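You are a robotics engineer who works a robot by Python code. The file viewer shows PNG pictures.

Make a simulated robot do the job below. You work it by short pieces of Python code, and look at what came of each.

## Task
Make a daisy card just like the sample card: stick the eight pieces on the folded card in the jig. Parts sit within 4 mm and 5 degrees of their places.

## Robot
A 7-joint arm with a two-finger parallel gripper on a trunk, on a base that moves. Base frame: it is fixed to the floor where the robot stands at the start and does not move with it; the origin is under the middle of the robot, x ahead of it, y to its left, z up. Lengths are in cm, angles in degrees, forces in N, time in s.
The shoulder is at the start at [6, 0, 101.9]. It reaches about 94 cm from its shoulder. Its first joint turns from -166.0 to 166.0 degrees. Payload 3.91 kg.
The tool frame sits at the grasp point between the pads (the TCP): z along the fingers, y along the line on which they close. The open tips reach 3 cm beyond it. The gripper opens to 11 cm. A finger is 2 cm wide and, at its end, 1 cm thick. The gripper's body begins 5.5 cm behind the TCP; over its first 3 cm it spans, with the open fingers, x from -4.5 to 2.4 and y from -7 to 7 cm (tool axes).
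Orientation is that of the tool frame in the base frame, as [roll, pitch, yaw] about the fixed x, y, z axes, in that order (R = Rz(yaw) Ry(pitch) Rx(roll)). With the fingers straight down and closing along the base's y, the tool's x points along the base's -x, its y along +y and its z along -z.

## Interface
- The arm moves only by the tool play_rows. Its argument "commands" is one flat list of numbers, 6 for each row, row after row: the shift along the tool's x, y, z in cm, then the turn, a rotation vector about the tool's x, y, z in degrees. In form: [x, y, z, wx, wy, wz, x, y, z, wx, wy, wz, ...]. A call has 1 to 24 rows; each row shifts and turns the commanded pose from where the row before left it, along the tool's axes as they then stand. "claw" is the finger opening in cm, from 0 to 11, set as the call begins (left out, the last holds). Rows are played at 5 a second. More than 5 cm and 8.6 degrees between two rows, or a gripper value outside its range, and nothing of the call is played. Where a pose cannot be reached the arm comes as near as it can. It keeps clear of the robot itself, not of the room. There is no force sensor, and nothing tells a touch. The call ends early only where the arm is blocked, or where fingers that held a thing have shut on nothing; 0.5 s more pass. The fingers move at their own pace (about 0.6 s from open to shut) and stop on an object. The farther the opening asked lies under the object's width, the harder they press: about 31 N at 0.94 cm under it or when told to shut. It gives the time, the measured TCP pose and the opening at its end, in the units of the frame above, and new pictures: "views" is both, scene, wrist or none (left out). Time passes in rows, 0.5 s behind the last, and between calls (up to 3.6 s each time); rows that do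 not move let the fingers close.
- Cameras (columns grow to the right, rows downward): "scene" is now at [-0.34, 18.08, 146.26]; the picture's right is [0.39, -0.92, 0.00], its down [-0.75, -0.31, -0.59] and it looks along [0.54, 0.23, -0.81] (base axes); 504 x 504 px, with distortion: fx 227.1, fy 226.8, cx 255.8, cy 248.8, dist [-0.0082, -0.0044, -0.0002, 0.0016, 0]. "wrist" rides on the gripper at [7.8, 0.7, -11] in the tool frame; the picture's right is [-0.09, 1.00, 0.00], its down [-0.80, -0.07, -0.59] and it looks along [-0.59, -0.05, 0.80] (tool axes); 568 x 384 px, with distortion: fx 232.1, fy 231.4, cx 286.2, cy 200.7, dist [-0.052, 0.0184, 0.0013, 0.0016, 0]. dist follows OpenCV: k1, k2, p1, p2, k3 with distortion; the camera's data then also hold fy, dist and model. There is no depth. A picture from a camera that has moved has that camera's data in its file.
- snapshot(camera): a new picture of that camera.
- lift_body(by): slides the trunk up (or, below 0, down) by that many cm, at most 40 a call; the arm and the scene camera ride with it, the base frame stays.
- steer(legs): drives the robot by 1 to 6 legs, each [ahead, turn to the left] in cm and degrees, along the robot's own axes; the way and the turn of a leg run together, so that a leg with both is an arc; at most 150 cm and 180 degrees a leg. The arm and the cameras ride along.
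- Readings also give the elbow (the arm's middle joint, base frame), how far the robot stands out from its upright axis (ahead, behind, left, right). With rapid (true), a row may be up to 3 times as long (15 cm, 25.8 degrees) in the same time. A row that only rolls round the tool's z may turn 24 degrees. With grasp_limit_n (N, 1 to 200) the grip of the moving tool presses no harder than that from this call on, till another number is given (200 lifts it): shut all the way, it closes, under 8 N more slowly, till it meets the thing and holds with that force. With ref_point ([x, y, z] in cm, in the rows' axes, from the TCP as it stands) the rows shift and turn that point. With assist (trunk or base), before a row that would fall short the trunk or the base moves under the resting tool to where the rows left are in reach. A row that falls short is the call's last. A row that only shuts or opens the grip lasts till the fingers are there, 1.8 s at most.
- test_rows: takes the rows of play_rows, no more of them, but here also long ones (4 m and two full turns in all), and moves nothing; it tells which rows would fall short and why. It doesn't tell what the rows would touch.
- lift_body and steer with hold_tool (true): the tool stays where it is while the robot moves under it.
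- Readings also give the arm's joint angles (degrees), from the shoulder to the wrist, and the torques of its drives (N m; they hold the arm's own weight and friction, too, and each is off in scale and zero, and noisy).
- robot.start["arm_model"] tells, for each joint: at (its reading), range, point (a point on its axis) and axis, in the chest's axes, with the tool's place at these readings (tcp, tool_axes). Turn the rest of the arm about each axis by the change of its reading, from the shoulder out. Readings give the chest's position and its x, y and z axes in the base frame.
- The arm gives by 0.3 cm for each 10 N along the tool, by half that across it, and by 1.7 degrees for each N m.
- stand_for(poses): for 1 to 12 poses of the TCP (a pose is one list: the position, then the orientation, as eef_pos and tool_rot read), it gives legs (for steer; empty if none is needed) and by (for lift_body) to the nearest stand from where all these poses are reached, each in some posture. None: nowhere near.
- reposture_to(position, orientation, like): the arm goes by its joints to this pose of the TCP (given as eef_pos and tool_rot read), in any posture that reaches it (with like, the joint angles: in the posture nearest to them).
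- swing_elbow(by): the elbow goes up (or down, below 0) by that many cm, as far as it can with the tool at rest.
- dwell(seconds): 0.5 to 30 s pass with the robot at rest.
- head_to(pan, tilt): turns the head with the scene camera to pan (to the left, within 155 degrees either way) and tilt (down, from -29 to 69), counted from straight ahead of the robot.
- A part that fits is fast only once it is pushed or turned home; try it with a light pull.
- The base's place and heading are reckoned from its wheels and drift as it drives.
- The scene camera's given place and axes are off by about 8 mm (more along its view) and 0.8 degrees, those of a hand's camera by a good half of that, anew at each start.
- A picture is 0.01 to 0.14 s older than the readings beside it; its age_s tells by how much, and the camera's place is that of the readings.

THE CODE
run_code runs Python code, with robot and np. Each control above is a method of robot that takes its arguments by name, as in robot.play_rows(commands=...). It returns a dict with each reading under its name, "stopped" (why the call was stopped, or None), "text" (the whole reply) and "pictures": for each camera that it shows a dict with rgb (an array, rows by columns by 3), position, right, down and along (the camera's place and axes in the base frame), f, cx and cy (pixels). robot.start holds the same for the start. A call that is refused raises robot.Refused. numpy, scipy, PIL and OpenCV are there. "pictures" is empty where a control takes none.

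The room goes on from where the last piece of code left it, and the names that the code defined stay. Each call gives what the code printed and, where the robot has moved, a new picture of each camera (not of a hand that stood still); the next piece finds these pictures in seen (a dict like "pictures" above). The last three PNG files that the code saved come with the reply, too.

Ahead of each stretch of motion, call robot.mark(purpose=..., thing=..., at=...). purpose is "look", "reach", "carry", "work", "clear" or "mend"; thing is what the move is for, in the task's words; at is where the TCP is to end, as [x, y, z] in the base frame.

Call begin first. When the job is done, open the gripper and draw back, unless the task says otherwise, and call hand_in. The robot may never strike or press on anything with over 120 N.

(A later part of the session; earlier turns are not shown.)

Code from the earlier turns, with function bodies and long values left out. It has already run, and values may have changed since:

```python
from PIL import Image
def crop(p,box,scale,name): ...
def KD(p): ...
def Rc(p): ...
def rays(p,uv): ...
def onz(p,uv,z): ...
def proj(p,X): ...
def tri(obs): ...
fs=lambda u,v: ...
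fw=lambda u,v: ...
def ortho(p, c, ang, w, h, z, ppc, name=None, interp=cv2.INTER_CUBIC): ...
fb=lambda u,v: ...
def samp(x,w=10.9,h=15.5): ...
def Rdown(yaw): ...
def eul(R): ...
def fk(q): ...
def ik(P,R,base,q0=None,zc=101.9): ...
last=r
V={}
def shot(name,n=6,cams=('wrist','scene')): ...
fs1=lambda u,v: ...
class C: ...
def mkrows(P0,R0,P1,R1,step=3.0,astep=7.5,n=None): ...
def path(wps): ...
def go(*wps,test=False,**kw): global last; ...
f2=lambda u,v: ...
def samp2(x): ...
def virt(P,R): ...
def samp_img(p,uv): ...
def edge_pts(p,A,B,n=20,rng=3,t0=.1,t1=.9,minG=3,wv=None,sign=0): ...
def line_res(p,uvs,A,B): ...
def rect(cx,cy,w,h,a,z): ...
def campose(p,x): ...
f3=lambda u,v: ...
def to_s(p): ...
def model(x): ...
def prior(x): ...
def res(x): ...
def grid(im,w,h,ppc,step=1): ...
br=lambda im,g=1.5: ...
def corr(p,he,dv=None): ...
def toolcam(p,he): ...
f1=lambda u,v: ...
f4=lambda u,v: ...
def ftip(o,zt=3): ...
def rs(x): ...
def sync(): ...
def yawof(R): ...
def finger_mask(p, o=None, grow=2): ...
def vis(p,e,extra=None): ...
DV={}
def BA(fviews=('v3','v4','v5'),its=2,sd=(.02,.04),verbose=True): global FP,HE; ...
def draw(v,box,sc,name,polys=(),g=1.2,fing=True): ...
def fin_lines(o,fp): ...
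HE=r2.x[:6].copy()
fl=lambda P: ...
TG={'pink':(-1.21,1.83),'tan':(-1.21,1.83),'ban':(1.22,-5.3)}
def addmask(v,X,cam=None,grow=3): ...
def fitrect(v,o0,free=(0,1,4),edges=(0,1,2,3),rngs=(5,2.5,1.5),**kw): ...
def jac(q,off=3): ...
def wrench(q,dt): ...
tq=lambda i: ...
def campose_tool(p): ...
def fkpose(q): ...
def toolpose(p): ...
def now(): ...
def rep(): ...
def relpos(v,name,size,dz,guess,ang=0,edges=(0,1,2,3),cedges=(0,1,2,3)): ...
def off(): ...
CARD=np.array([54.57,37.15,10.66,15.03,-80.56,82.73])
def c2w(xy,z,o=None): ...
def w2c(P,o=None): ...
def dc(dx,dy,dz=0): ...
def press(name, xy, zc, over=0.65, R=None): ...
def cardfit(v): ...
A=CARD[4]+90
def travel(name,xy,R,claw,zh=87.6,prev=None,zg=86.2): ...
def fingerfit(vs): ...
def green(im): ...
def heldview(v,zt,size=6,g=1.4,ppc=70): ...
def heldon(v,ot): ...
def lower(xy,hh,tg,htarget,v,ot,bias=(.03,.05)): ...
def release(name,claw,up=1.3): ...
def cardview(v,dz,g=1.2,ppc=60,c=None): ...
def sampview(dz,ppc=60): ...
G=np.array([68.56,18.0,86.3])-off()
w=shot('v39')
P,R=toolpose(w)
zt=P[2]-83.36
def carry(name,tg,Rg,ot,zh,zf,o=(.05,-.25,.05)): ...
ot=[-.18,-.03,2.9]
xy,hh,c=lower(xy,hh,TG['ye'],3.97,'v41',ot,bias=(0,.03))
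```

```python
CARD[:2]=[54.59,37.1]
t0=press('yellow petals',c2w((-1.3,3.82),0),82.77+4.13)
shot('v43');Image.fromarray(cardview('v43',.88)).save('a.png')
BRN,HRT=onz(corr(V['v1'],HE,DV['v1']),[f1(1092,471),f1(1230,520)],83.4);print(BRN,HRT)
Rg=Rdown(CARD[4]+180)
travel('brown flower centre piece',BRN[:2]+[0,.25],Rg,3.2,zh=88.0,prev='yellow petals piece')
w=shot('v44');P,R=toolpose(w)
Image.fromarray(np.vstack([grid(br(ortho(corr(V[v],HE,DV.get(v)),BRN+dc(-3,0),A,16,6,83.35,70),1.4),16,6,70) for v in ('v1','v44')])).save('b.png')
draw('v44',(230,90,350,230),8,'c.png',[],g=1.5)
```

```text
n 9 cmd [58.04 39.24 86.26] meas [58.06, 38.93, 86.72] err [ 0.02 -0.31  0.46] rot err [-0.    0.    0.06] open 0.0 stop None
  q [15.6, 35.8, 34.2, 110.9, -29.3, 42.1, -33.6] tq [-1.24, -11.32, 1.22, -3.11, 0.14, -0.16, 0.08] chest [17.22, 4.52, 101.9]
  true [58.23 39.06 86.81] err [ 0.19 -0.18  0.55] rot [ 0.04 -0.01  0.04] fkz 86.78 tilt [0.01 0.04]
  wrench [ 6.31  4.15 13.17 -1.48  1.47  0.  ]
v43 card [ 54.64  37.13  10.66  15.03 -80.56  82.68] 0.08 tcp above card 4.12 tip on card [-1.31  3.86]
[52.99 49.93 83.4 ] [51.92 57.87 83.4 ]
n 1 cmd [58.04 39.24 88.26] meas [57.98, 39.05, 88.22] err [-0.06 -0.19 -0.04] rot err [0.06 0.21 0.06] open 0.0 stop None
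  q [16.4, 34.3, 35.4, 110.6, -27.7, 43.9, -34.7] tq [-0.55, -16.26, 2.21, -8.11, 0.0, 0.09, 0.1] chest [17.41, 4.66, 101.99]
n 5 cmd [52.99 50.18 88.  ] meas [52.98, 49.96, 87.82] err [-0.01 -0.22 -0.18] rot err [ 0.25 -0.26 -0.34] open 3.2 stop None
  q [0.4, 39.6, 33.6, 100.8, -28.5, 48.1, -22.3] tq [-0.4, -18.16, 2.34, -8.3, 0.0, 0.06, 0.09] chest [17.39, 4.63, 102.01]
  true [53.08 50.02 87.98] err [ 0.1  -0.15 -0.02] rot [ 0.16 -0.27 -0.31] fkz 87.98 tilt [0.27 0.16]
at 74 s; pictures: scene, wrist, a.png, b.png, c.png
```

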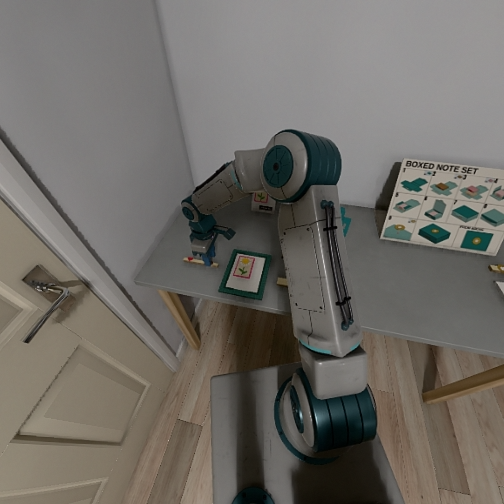

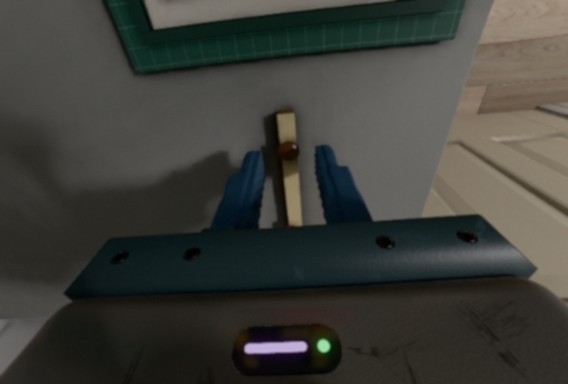

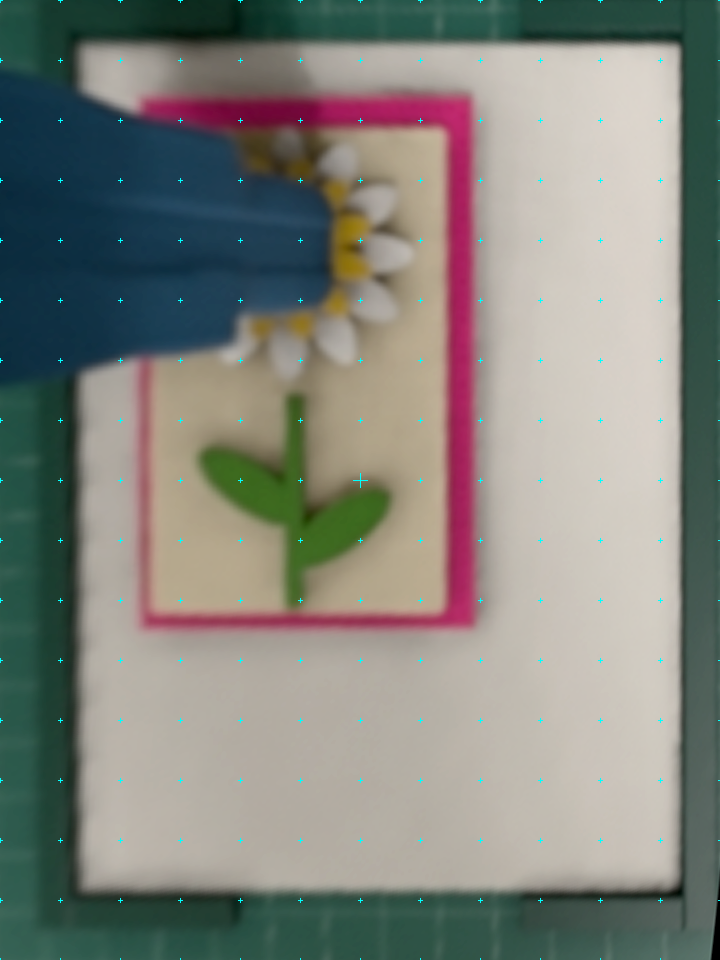

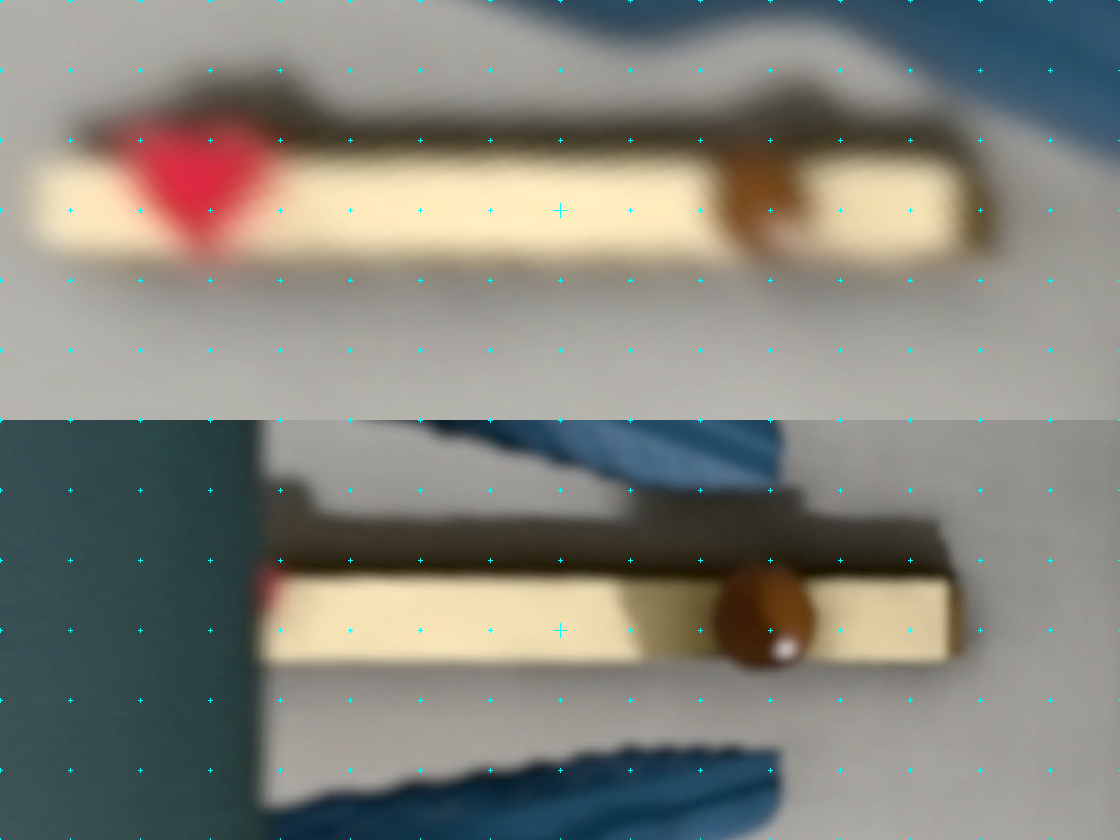

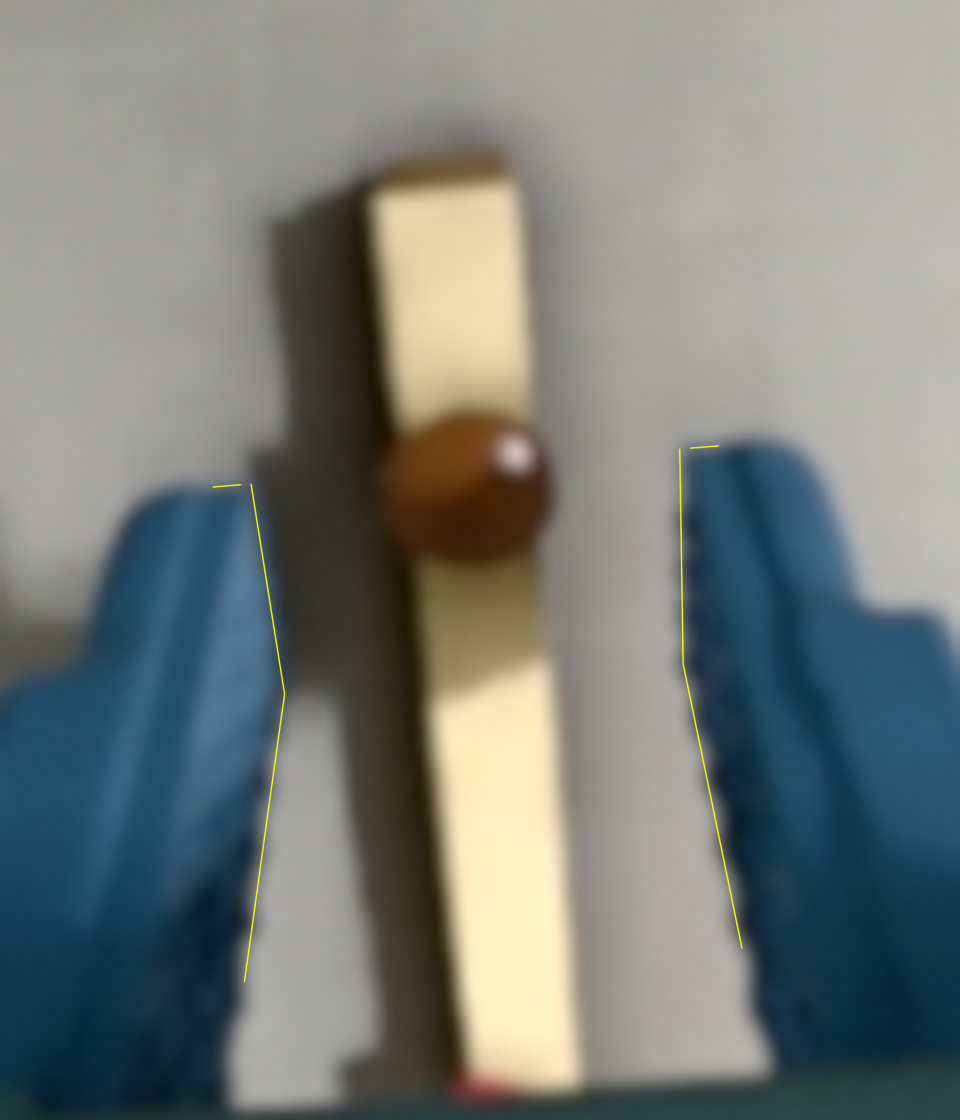

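```python
G=np.array([53.12,50.02,86.29])-off()
go((G,None,dict(n=3)));rep()
w=shot('v45');P,R=toolpose(w);zt=P[2]-83.33;print(zt)
Image.fromarray(heldview('v45',zt,6,ppc=140)).save('b.png')
```

```text
n 3 cmd [53.02 50.17 86.31] meas [53.05, 49.84, 86.26] err [ 0.03 -0.33 -0.05] rot err [ 0.25 -0.26 -0.34] open 3.2 stop None
  q [0.6, 41.3, 33.8, 101.3, -30.6, 46.5, -20.9] tq [-1.21, -18.38, 2.41, -8.54, 0.03, 0.24, 0.12] chest [17.39, 4.65, 101.96]
  true [53.13 49.98 86.39] err [ 0.11 -0.19  0.07] rot [ 0.19 -0.28 -0.28] fkz 86.41 tilt [0.28 0.19]
3.0568190344923494
at 75 s; pictures: scene, wrist, b.png
```

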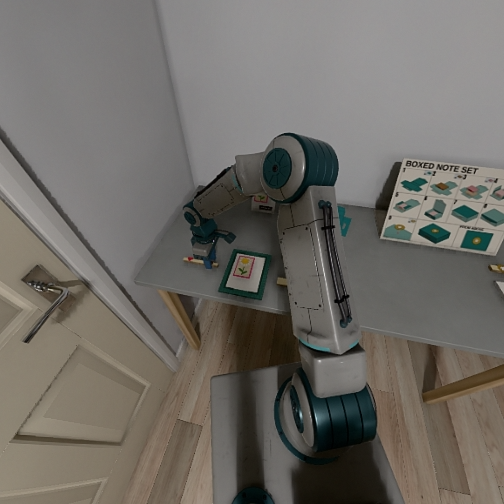

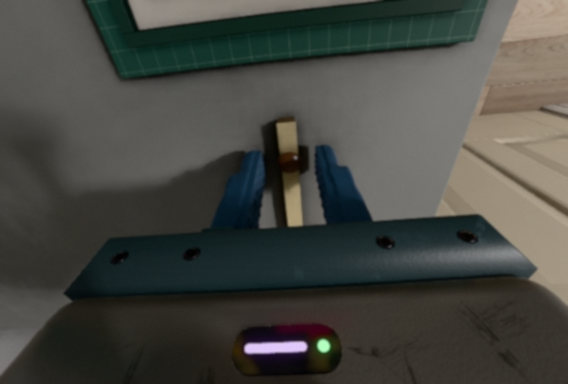

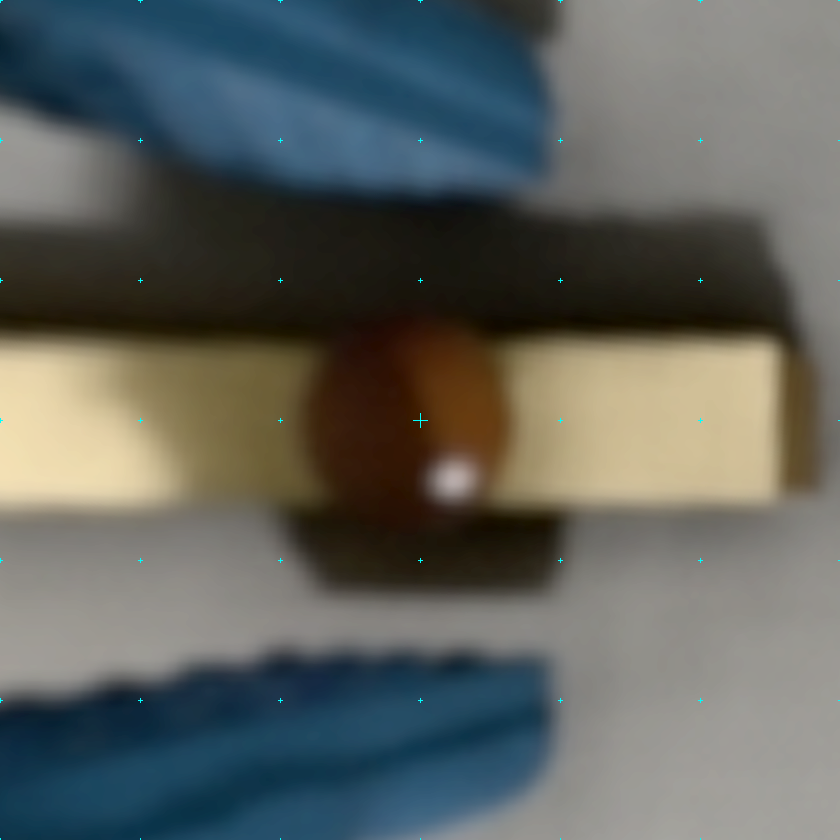

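```python
go((C.P+[0,0,-.13],None));rep()
go((C.P,None),claw=0,grasp_limit_n=5);rep()
w=shot('v46');P,R=toolpose(w);zt=P[2]-83.33;print(zt)
Image.fromarray(heldview('v46',zt,6,ppc=140)).save('b.png')
```

```text
n 1 cmd [53.02 50.17 86.18] meas [52.97, 50.0, 86.19] err [-0.05 -0.17  0.01] rot err [ 0.25 -0.26 -0.34] open 3.2 stop None
  q [0.5, 41.5, 33.7, 101.2, -30.6, 46.5, -20.8] tq [-0.85, -18.64, 2.5, -8.0, 0.03, 0.11, 0.12] chest [17.4, 4.66, 101.96]
  true [53.12 50.02 86.27] err [ 0.09 -0.16  0.09] rot [ 0.22 -0.21 -0.31] fkz 86.26 tilt [0.21 0.22]
n 1 cmd [53.02 50.17 86.18] meas [53.01, 49.92, 86.08] err [-0.01 -0.25 -0.1 ] rot err [ 0.23 -0.17 -0.34] open 1.42 stop None
  q [0.5, 41.5, 33.7, 101.2, -30.6, 46.5, -20.8] tq [0.06, -18.31, 2.4, -9.42, -0.12, -0.09, 0.06] chest [17.38, 4.65, 101.96]
  true [53.11 50.   86.25] err [ 0.09 -0.18  0.06] rot [ 0.19 -0.15 -0.3 ] fkz 86.26 tilt [0.15 0.19]
2.918147401040301
at 77 s; pictures: scene, wrist, b.png
```

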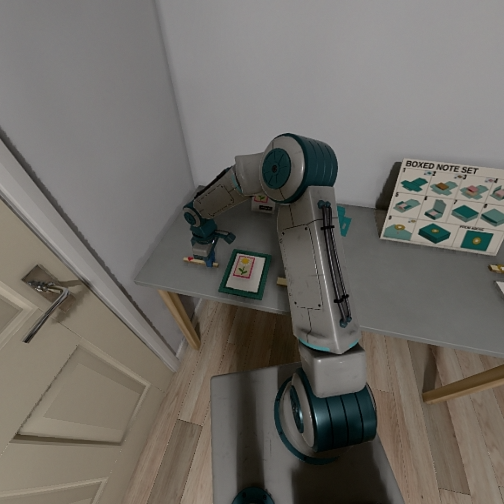

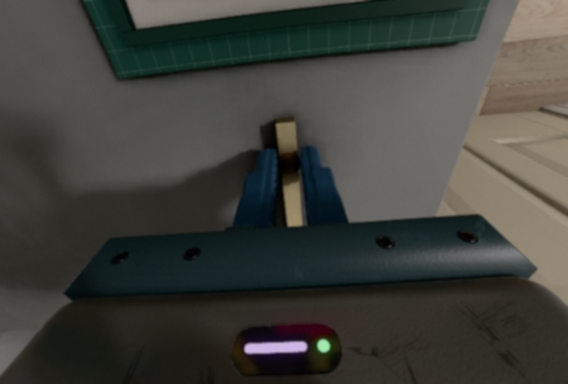

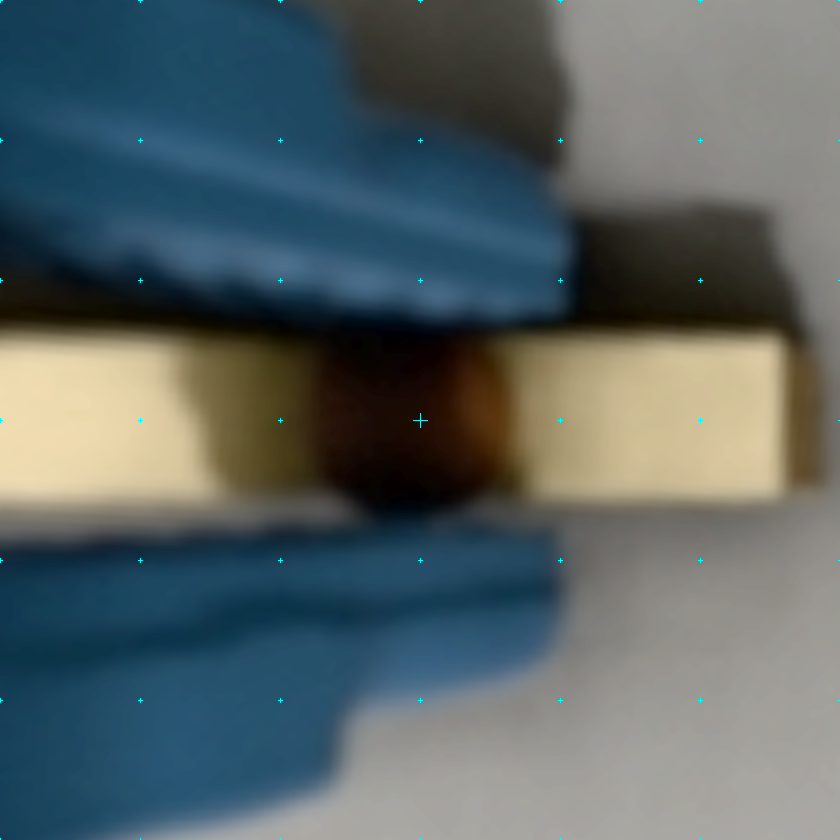

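```python
TG['br']=(-1.26,3.79);ot=[-.04,-.02,2.92]
carry('brown flower centre piece',TG['br'],Rdown(CARD[4]+180),ot,87.8,86.95,o=(.05,-.28,.05))
shot('v47');xy,hh,c=heldon('v47',ot)
Image.fromarray(np.hstack([heldview(v,2.92,8) for v in ('v46','v47')])).save('b.png')
```

```text
n 6 cmd [58.06 39.2  87.75] meas [58.07, 38.76, 87.6] err [ 0.01 -0.44 -0.15] rot err [ 0.33 -0.15 -0.34] open 1.41 stop None
  q [16.2, 34.4, 34.6, 111.3, -28.2, 42.6, -34.0] tq [-1.05, -17.03, 1.94, -7.59, -0.02, 0.09, 0.15] chest [17.4, 4.66, 101.96]
  true [58.17 38.82 87.73] err [ 0.12 -0.39 -0.02] rot [ 0.22 -0.16 -0.29] fkz 87.74 tilt [0.16 0.22]
v47 card [ 54.55  37.09  10.66  15.03 -80.6   82.76] 0.08 tcp above card 4.98 tip on card [-1.12  3.87]
  held piece over card at [-1.16  3.89] yaw diff -0.25
at 79 s; pictures: scene, wrist, b.png
```

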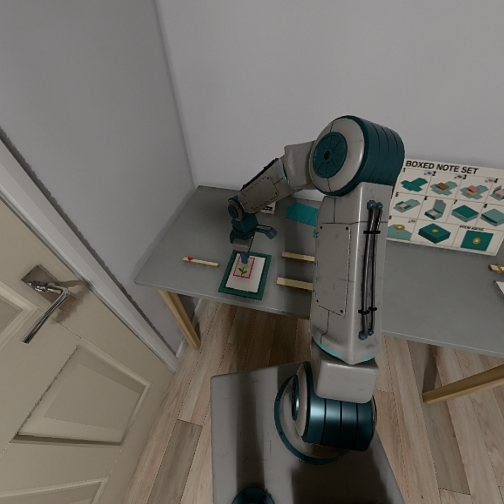

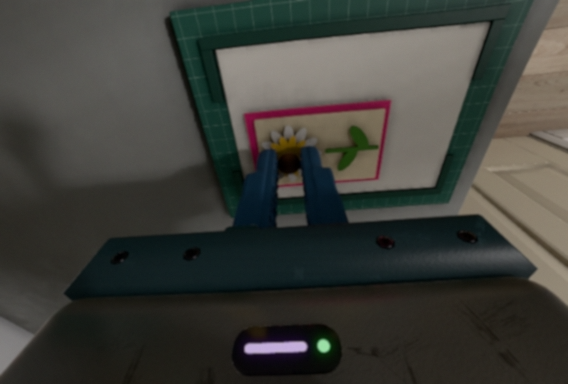

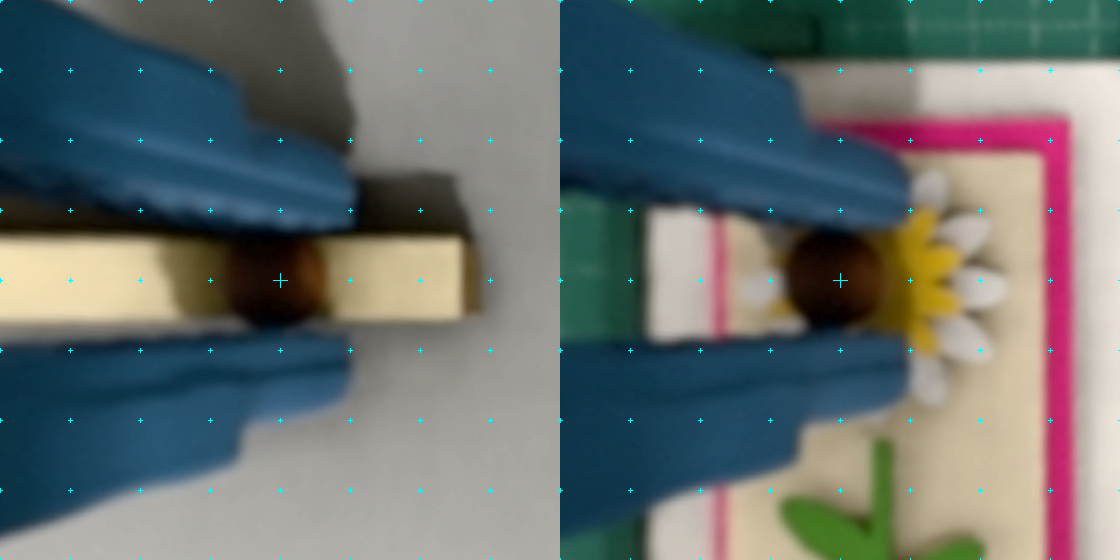

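```python
ot=[-.06,-.02,2.92]
xy,hh,c=lower(xy,hh,TG['br'],4.19,'v48',ot,bias=(0.02,0))
if np.linalg.norm(xy-TG['br'])<.13 and 4.13<hh<4.33:
    release('brown flower centre piece',2.4,up=1.5);shot('v49')
    Image.fromarray(np.hstack([cardview('v49',1.1),sampview(1.1)])).save('a.png')
```

```text
n 3 cmd [57.95 39.26 86.96] meas [57.82, 38.93, 86.88] err [-0.13 -0.33 -0.08] rot err [ 0.25 -0.26 -0.34] open 1.41 stop None
  q [15.3, 35.1, 33.9, 111.4, -28.9, 41.8, -33.1] tq [-0.97, -16.5, 2.04, -7.93, 0.01, 0.16, 0.14] chest [17.4, 4.65, 101.96]
  true [58.02 39.01 87.01] err [ 0.07 -0.26  0.05] rot [ 0.16 -0.25 -0.3 ] fkz 87.03 tilt [0.25 0.16]
v48 card [ 54.61  37.07  10.66  15.03 -80.63  82.77] 0.08 tcp above card 4.24 tip on card [-1.36  3.7 ]
  held piece over card at [-1.42  3.72] yaw diff -0.23
at 80 s; pictures: scene, wrist
```

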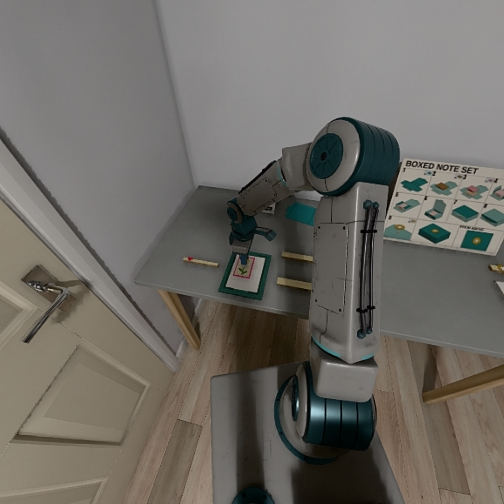

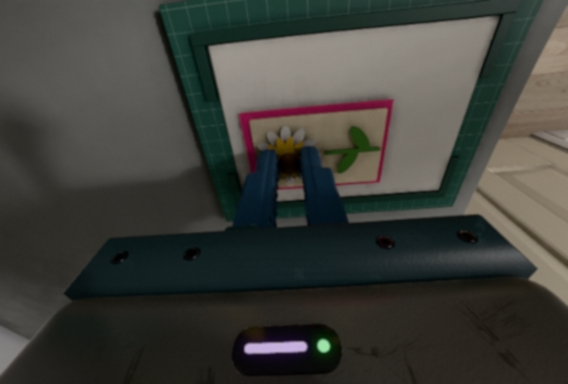

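```python
go((C.P+dc(.16,.04,-.05),None));rep();shot('v48b');xy,hh,c=heldon('v48b',ot)
if np.linalg.norm(xy-TG['br'])<.14 and 4.12<hh<4.33:
    release('brown flower centre piece',2.4,up=1.5);shot('v49')
    Image.fromarray(np.hstack([cardview('v49',1.1),sampview(1.1)])).save('a.png')
```

```text
n 1 cmd [58.02 39.11 86.91] meas [57.94, 38.83, 87.01] err [-0.08 -0.28  0.1 ] rot err [ 0.25 -0.26 -0.34] open 1.41 stop None
  q [15.5, 35.0, 33.9, 111.5, -28.9, 41.7, -33.3] tq [-0.57, -17.18, 2.3, -7.35, 0.05, 0.12, 0.09] chest [17.4, 4.64, 101.96]
  true [58.11 38.88 87.06] err [ 0.1  -0.23  0.15] rot [ 0.17 -0.27 -0.29] fkz 87.07 tilt [0.27 0.17]
v48b card [ 54.6   37.13  10.66  15.03 -80.58  82.83] 0.08 tcp above card 4.23 tip on card [-1.16  3.77]
  held piece over card at [-1.22  3.78] yaw diff -0.26
n 2 cmd [58.02 39.11 88.41] meas [58.07, 38.78, 88.41] err [ 0.05 -0.33 -0.  ] rot err [ 0.25 -0.26 -0.34] open 2.47 stop None
  q [16.4, 33.5, 35.0, 111.2, -27.5, 43.5, -34.4] tq [-0.3, -16.82, 2.29, -8.13, 0.09, 0.3, 0.08] chest [17.42, 4.67, 101.95]
  true [58.07 38.84 88.51] err [ 0.06 -0.27  0.1 ] rot [ 0.17 -0.2  -0.29] fkz 88.52 tilt [0.2  0.17]
v49 card [ 54.55  37.09  10.66  15.03 -80.56  82.82] 0.08 tcp above card 5.69 tip on card [-1.16  3.77]
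at 81 s; pictures: scene, wrist, a.png
```

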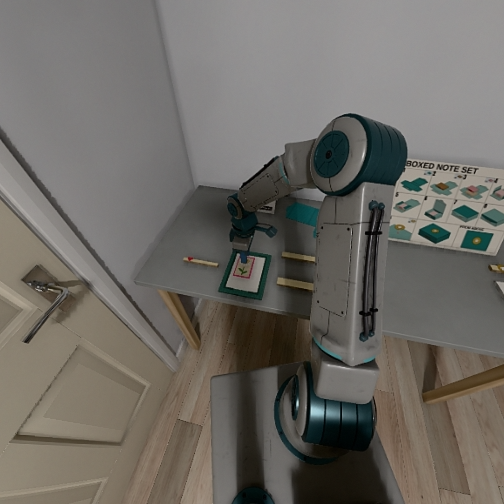

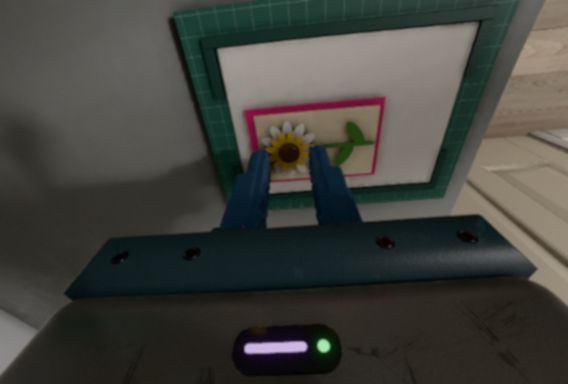

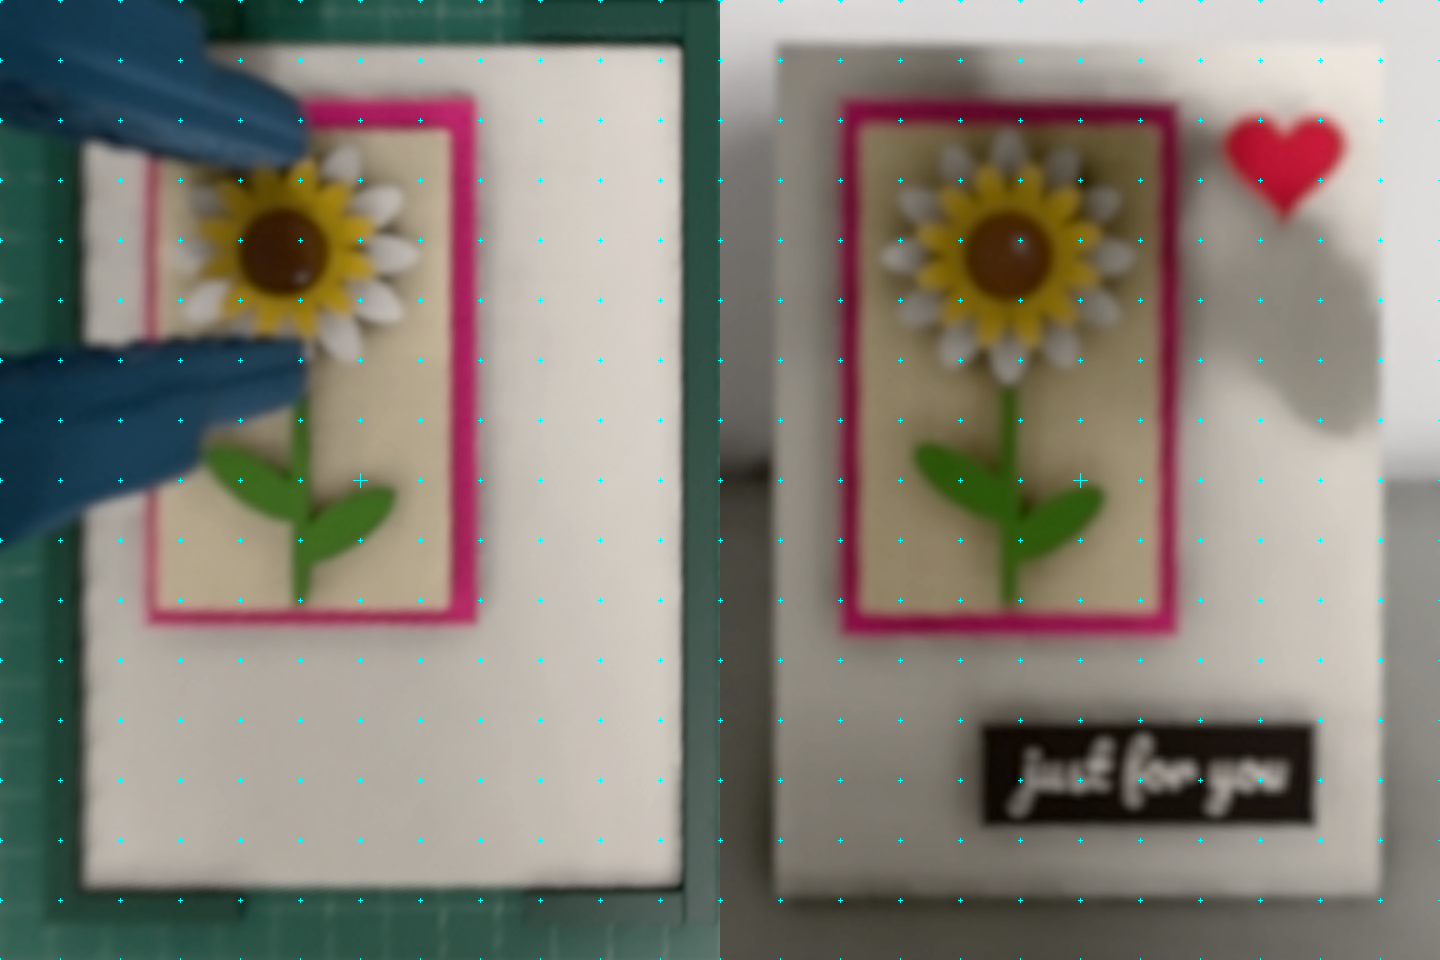

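```python
t0=press('brown flower centre',c2w((-1.26,3.79),0),82.8+4.45)
shot('v50');Image.fromarray(cardview('v50',1.1)).save('a.png')
```

```text
n 9 cmd [58.07 39.23 86.5 ] meas [58.07, 38.94, 87.42] err [ 0.   -0.29  0.92] rot err [ 0.41 -0.64 -0.14] open 0.01 stop None
  q [15.3, 34.8, 33.9, 111.2, -28.7, 42.0, -33.4] tq [-0.75, -8.91, 0.07, -0.05, 0.08, 0.51, 0.09] chest [17.31, 4.66, 101.99]
  true [58.17 39.07 87.38] err [ 0.1  -0.16  0.88] rot [ 0.33 -0.56 -0.18] fkz 87.34 tilt [0.56 0.33]
  wrench [ 8.55  6.58 20.43 -1.35  1.99  0.01]
v50 card [ 54.62  37.1   10.66  15.03 -80.58  82.71] 0.08 tcp above card 4.67 tip on card [-1.37  3.86]
at 83 s; pictures: scene, wrist, a.png
```

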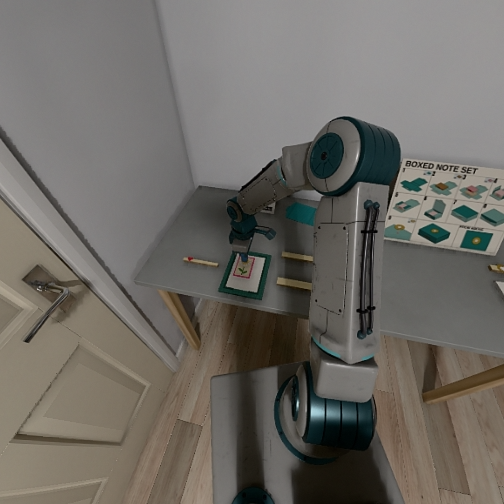

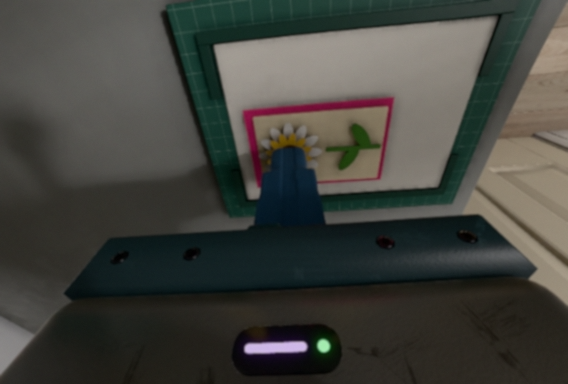

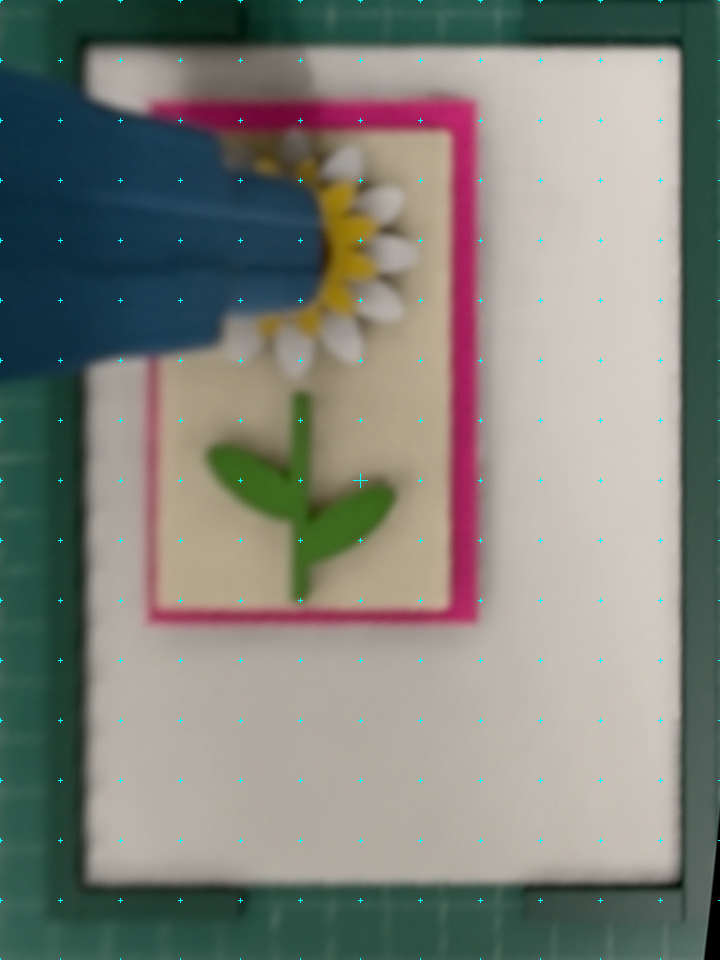

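```python
Rg=Rdown(CARD[4]+180.3)
travel('red heart piece',[51.78,58.2],Rg,3.6,zh=87.7,prev='brown flower centre piece')
w=shot('v51');P,R=toolpose(w)
Image.fromarray(heldview('v51',P[2]-83.33,6,ppc=140,g=1.2)).save('b.png')
```

```text
n 1 cmd [58.07 39.23 88.5 ] meas [58.03, 39.01, 88.36] err [-0.04 -0.22 -0.14] rot err [ 0.05 -0.3  -0.24] open 0.01 stop None
  q [16.0, 33.7, 34.7, 110.8, -27.4, 43.6, -34.4] tq [-0.32, -16.34, 2.13, -7.81, 0.06, 0.13, 0.07] chest [17.33, 4.59, 101.85]
n 8 cmd [51.78 58.2  87.7 ] meas [51.93, 57.89, 87.67] err [ 0.15 -0.31 -0.03] rot err [-0.08 -0.12 -0.04] open 3.58 stop None
  q [-8.3, 47.4, 33.2, 86.1, -29.6, 55.5, -19.2] tq [-0.62, -21.17, 3.1, -8.48, -0.01, 0.07, 0.09] chest [17.45, 4.63, 101.96]
  true [52.02 57.96 87.76] err [ 0.24 -0.24  0.06] rot [-0.11 -0.15 -0.13] fkz 87.74 tilt [ 0.15 -0.11]
at 86 s; pictures: scene, wrist, b.png
```

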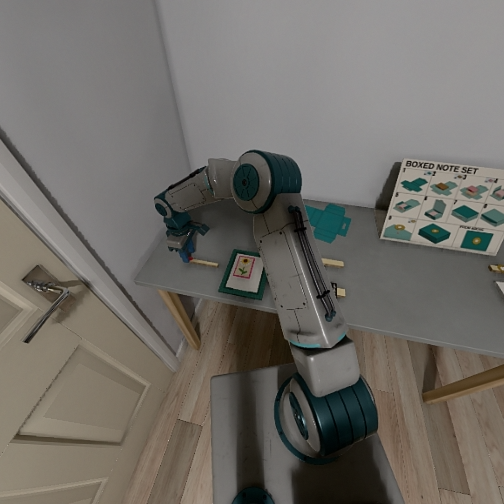

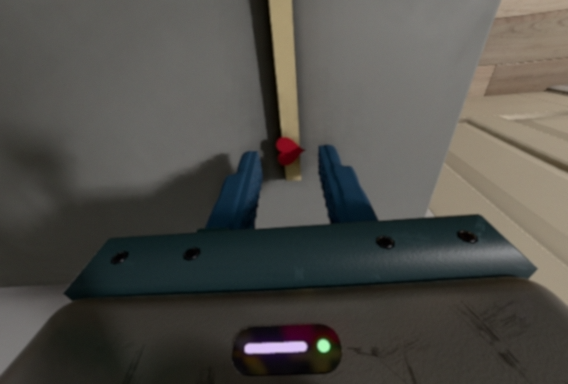

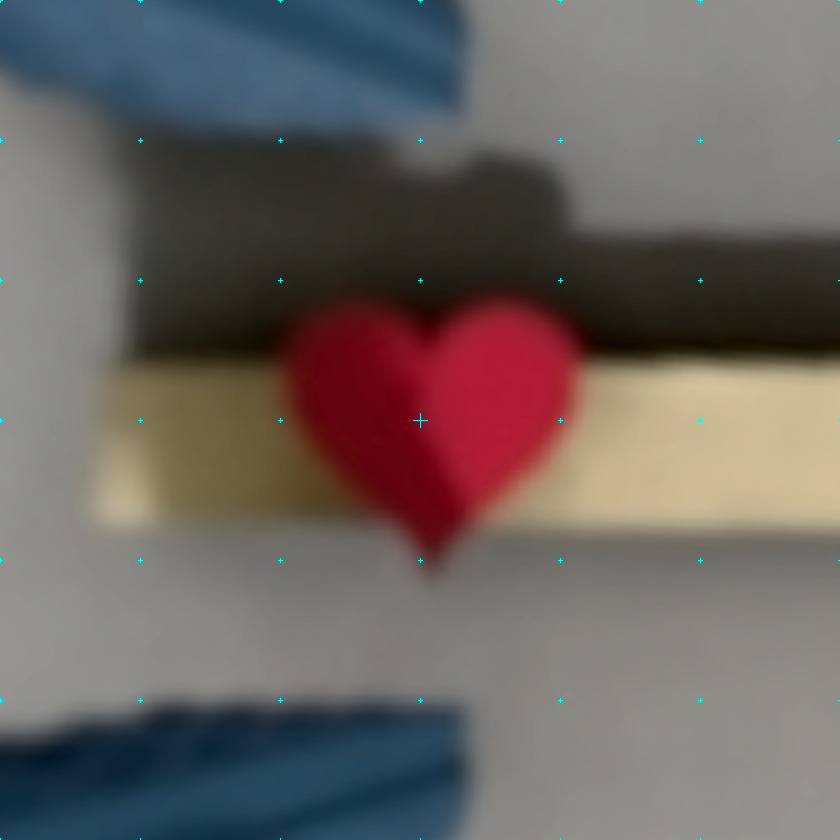

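```python
P,R=now()
G=C.P+dc(.07,-.12,86.23-P[2])
go((G,None,dict(n=3)));rep()
shot('v52');P,R=now()
if P[2]<86.33:
    go((C.P,None),claw=0,grasp_limit_n=5);rep()
    w=shot('v53');P,R=toolpose(w);zt=P[2]-83.33;print(zt)
    Image.fromarray(np.hstack([heldview(v,zt,6,ppc=100) for v in ('v52','v53')])).save('b.png')
```

```text
n 3 cmd [51.67 58.11 86.17] meas [51.76, 57.88, 86.33] err [ 0.09 -0.23  0.16] rot err [ 0.02 -0.1  -0.14] open 3.58 stop None
  q [-8.8, 48.4, 32.6, 86.9, -30.3, 53.7, -18.6] tq [-1.06, -20.8, 2.63, -8.78, 0.02, 0.12, 0.11] chest [17.45, 4.64, 101.96]
  true [51.74 57.98 86.3 ] err [ 0.07 -0.13  0.13] rot [-0.06 -0.17 -0.08] fkz 86.25 tilt [ 0.17 -0.06]
n 1 cmd [51.67 58.11 86.17] meas [51.73, 57.87, 86.32] err [ 0.06 -0.24  0.15] rot err [-0.08 -0.12 -0.14] open 1.87 stop None
  q [-8.8, 48.4, 32.6, 86.8, -30.2, 53.8, -18.6] tq [-0.38, -21.1, 3.0, -8.48, 0.04, -0.14, 0.14] chest [17.44, 4.64, 101.96]
  true [51.76 57.98 86.32] err [ 0.09 -0.13  0.15] rot [-0.13 -0.15 -0.12] fkz 86.3 tilt [ 0.15 -0.13]
2.992523237575355
at 89 s; pictures: scene, wrist, b.png
```

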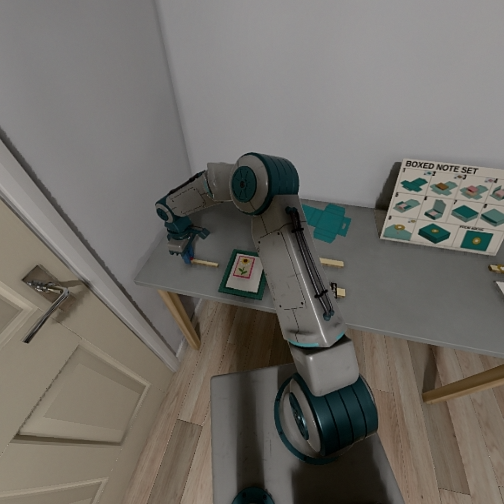

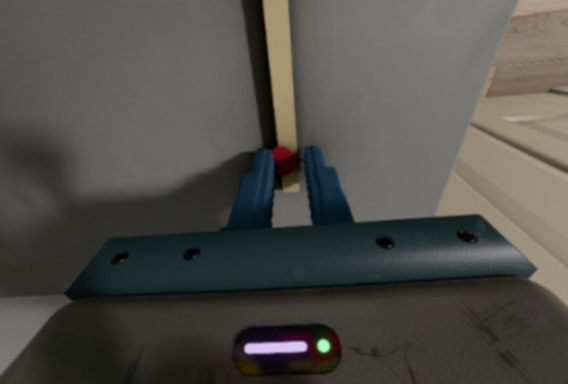

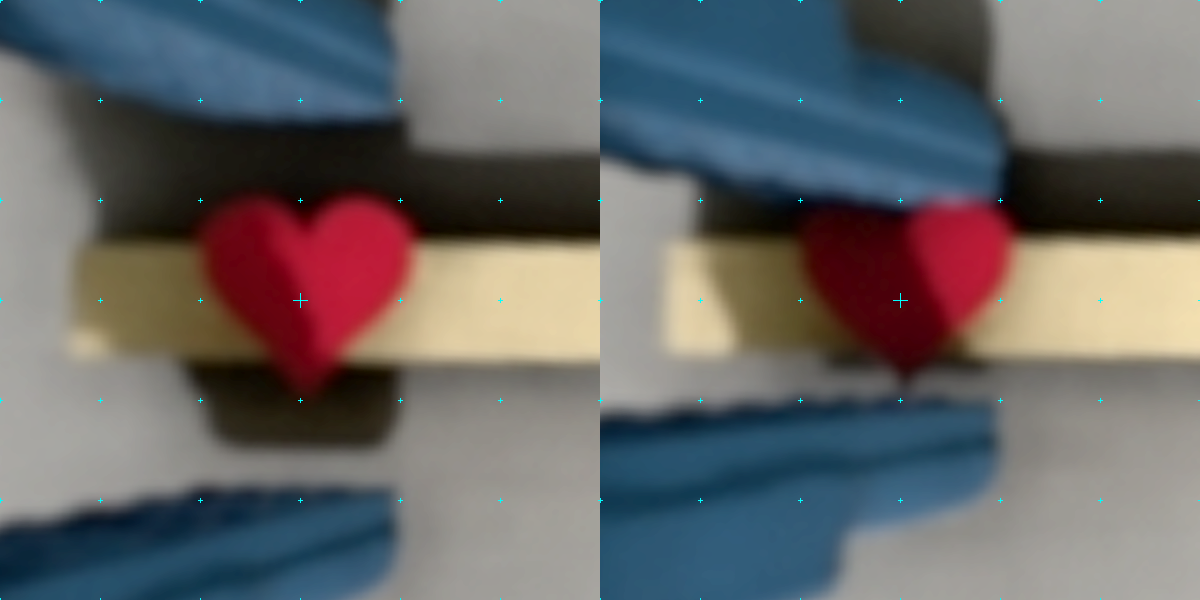

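```python
TG['he']=(3.58,5.28);ot=[.06,-.03,2.99]
carry('red heart piece',TG['he'],Rdown(CARD[4]+180.2),ot,87.0,86.1,o=(.1,-.3,.05))
shot('v54');xy,hh,c=heldon('v54',ot)
Image.fromarray(np.hstack([heldview(v,2.99,6,ppc=100) for v in ('v53','v54')])).save('b.png')
```

```text
n 11 cmd [60.25 34.79 86.95] meas [60.18, 34.55, 87.05] err [-0.07 -0.24  0.1 ] rot err [ 0.12 -0.08 -0.04] open 1.87 stop None
  q [21.9, 34.1, 34.3, 113.3, -28.9, 41.1, -39.2] tq [-1.05, -16.63, 2.0, -7.54, 0.0, 0.28, 0.14] chest [17.43, 4.64, 101.94]
  true [60.27 34.6  87.1 ] err [ 0.02 -0.19  0.15] rot [ 0.02 -0.12 -0.05] fkz 87.07 tilt [0.12 0.02]
v54 card [ 54.54  37.15  10.66  15.03 -80.65  82.8 ] 0.05 tcp above card 4.3 tip on card [3.45 5.24]
  held piece over card at [3.5  5.27] yaw diff 0.25
at 91 s; pictures: scene, wrist, b.png
```

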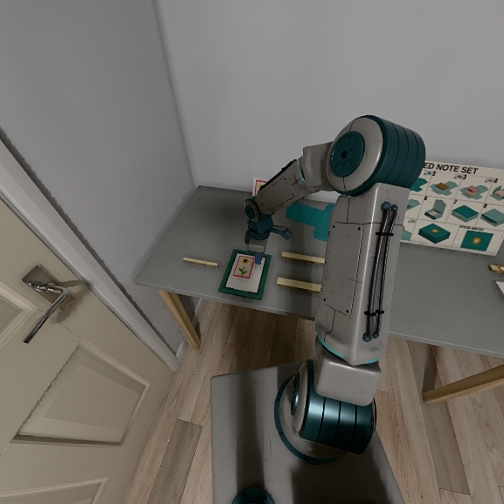

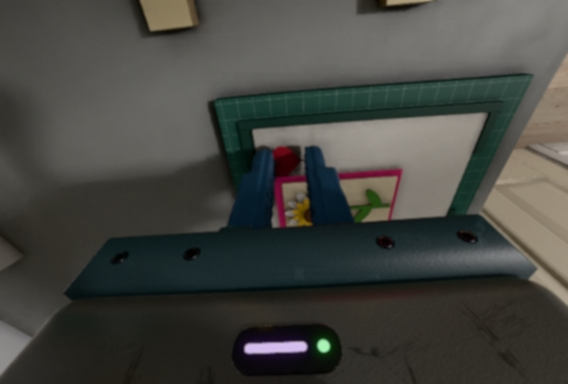

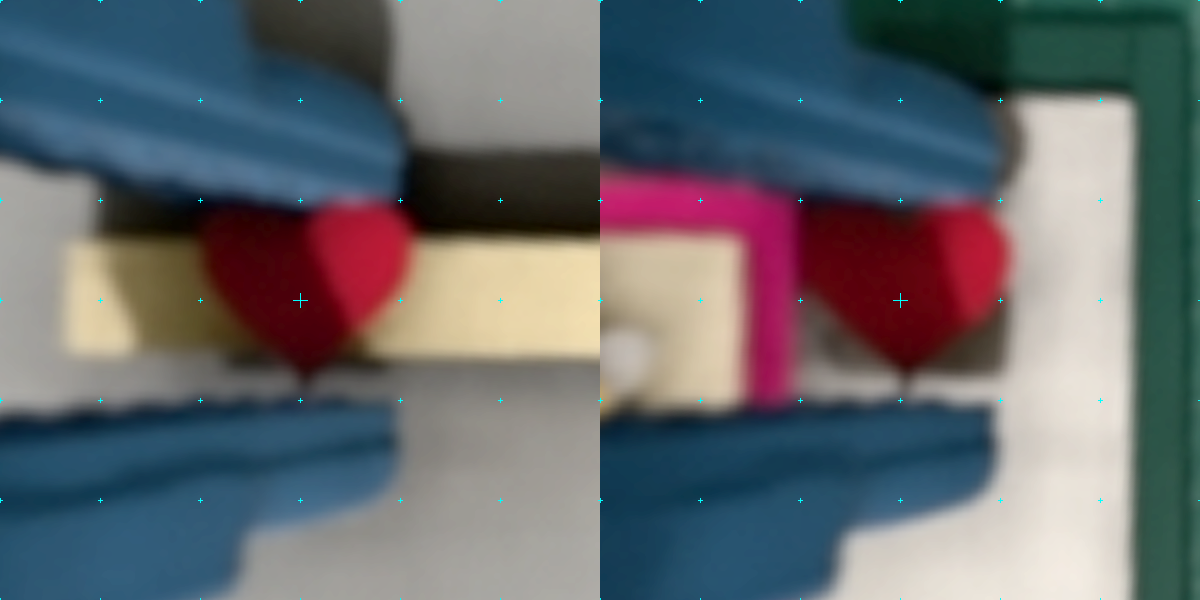

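```python
xy,hh,c=lower(xy,hh,TG['he'],3.31,'v55',ot,bias=(0.03,0.02))
print(wrench(last['joint angles'],tq(-1)-tq(-2))[0])
if np.linalg.norm(xy-TG['he'])<.15 and 3.24<hh<3.48:
    release('red heart piece',2.55,up=1.4);shot('v56')
    Image.fromarray(np.hstack([cardview('v56',.22),sampview(.22)])).save('a.png')
```

```text
n 3 cmd [60.29 34.69 85.96] meas [60.28, 34.39, 85.92] err [-0.01 -0.3  -0.04] rot err [ 0.02 -0.1  -0.04] open 1.87 stop None
  q [21.3, 35.1, 33.3, 113.6, -29.9, 39.8, -38.7] tq [-0.22, -17.09, 2.24, -6.93, 0.1, 0.23, 0.07] chest [17.46, 4.64, 101.94]
  true [60.38 34.42 86.01] err [ 0.09 -0.27  0.05] rot [-0.07 -0.15  0.01] fkz 86.03 tilt [ 0.15 -0.07]
v55 card [ 54.56  37.1   10.66  15.03 -80.62  82.79] 0.06 tcp above card 3.21 tip on card [3.6  5.31]
  held piece over card at [3.66 5.34] yaw diff 0.27
[ 2.11  2.78 -1.69 -0.83  0.28 -0.08]
at 92 s; pictures: scene, wrist
```

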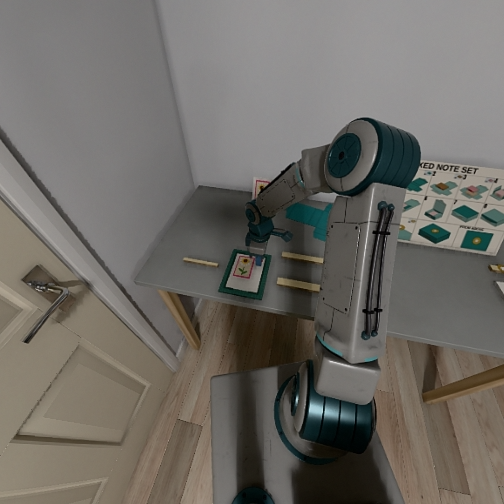

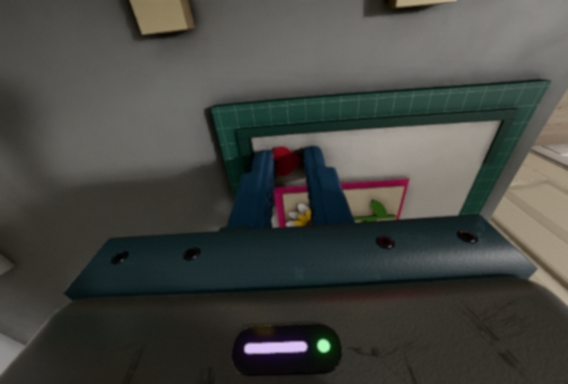

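```python
release('red heart piece',2.55,up=1.4);shot('v56')
Image.fromarray(np.hstack([cardview('v56',.22),sampview(.22)])).save('a.png')
```

```text
n 2 cmd [60.29 34.69 87.36] meas [60.23, 34.43, 87.24] err [-0.06 -0.26 -0.12] rot err [ 0.02 -0.1  -0.04] open 2.57 stop None
  q [22.1, 33.7, 34.4, 113.3, -28.6, 41.4, -39.6] tq [-0.42, -15.93, 2.27, -7.91, 0.07, 0.29, 0.07] chest [17.46, 4.64, 101.94]
  true [60.32 34.49 87.37] err [ 0.03 -0.2   0.  ] rot [-0.07 -0.17 -0.01] fkz 87.38 tilt [ 0.17 -0.07]
v56 card [ 54.53  37.13  10.66  15.03 -80.66  82.75] 0.06 tcp above card 4.61 tip on card [3.56 5.3 ]
at 93 s; pictures: scene, wrist, a.png
```

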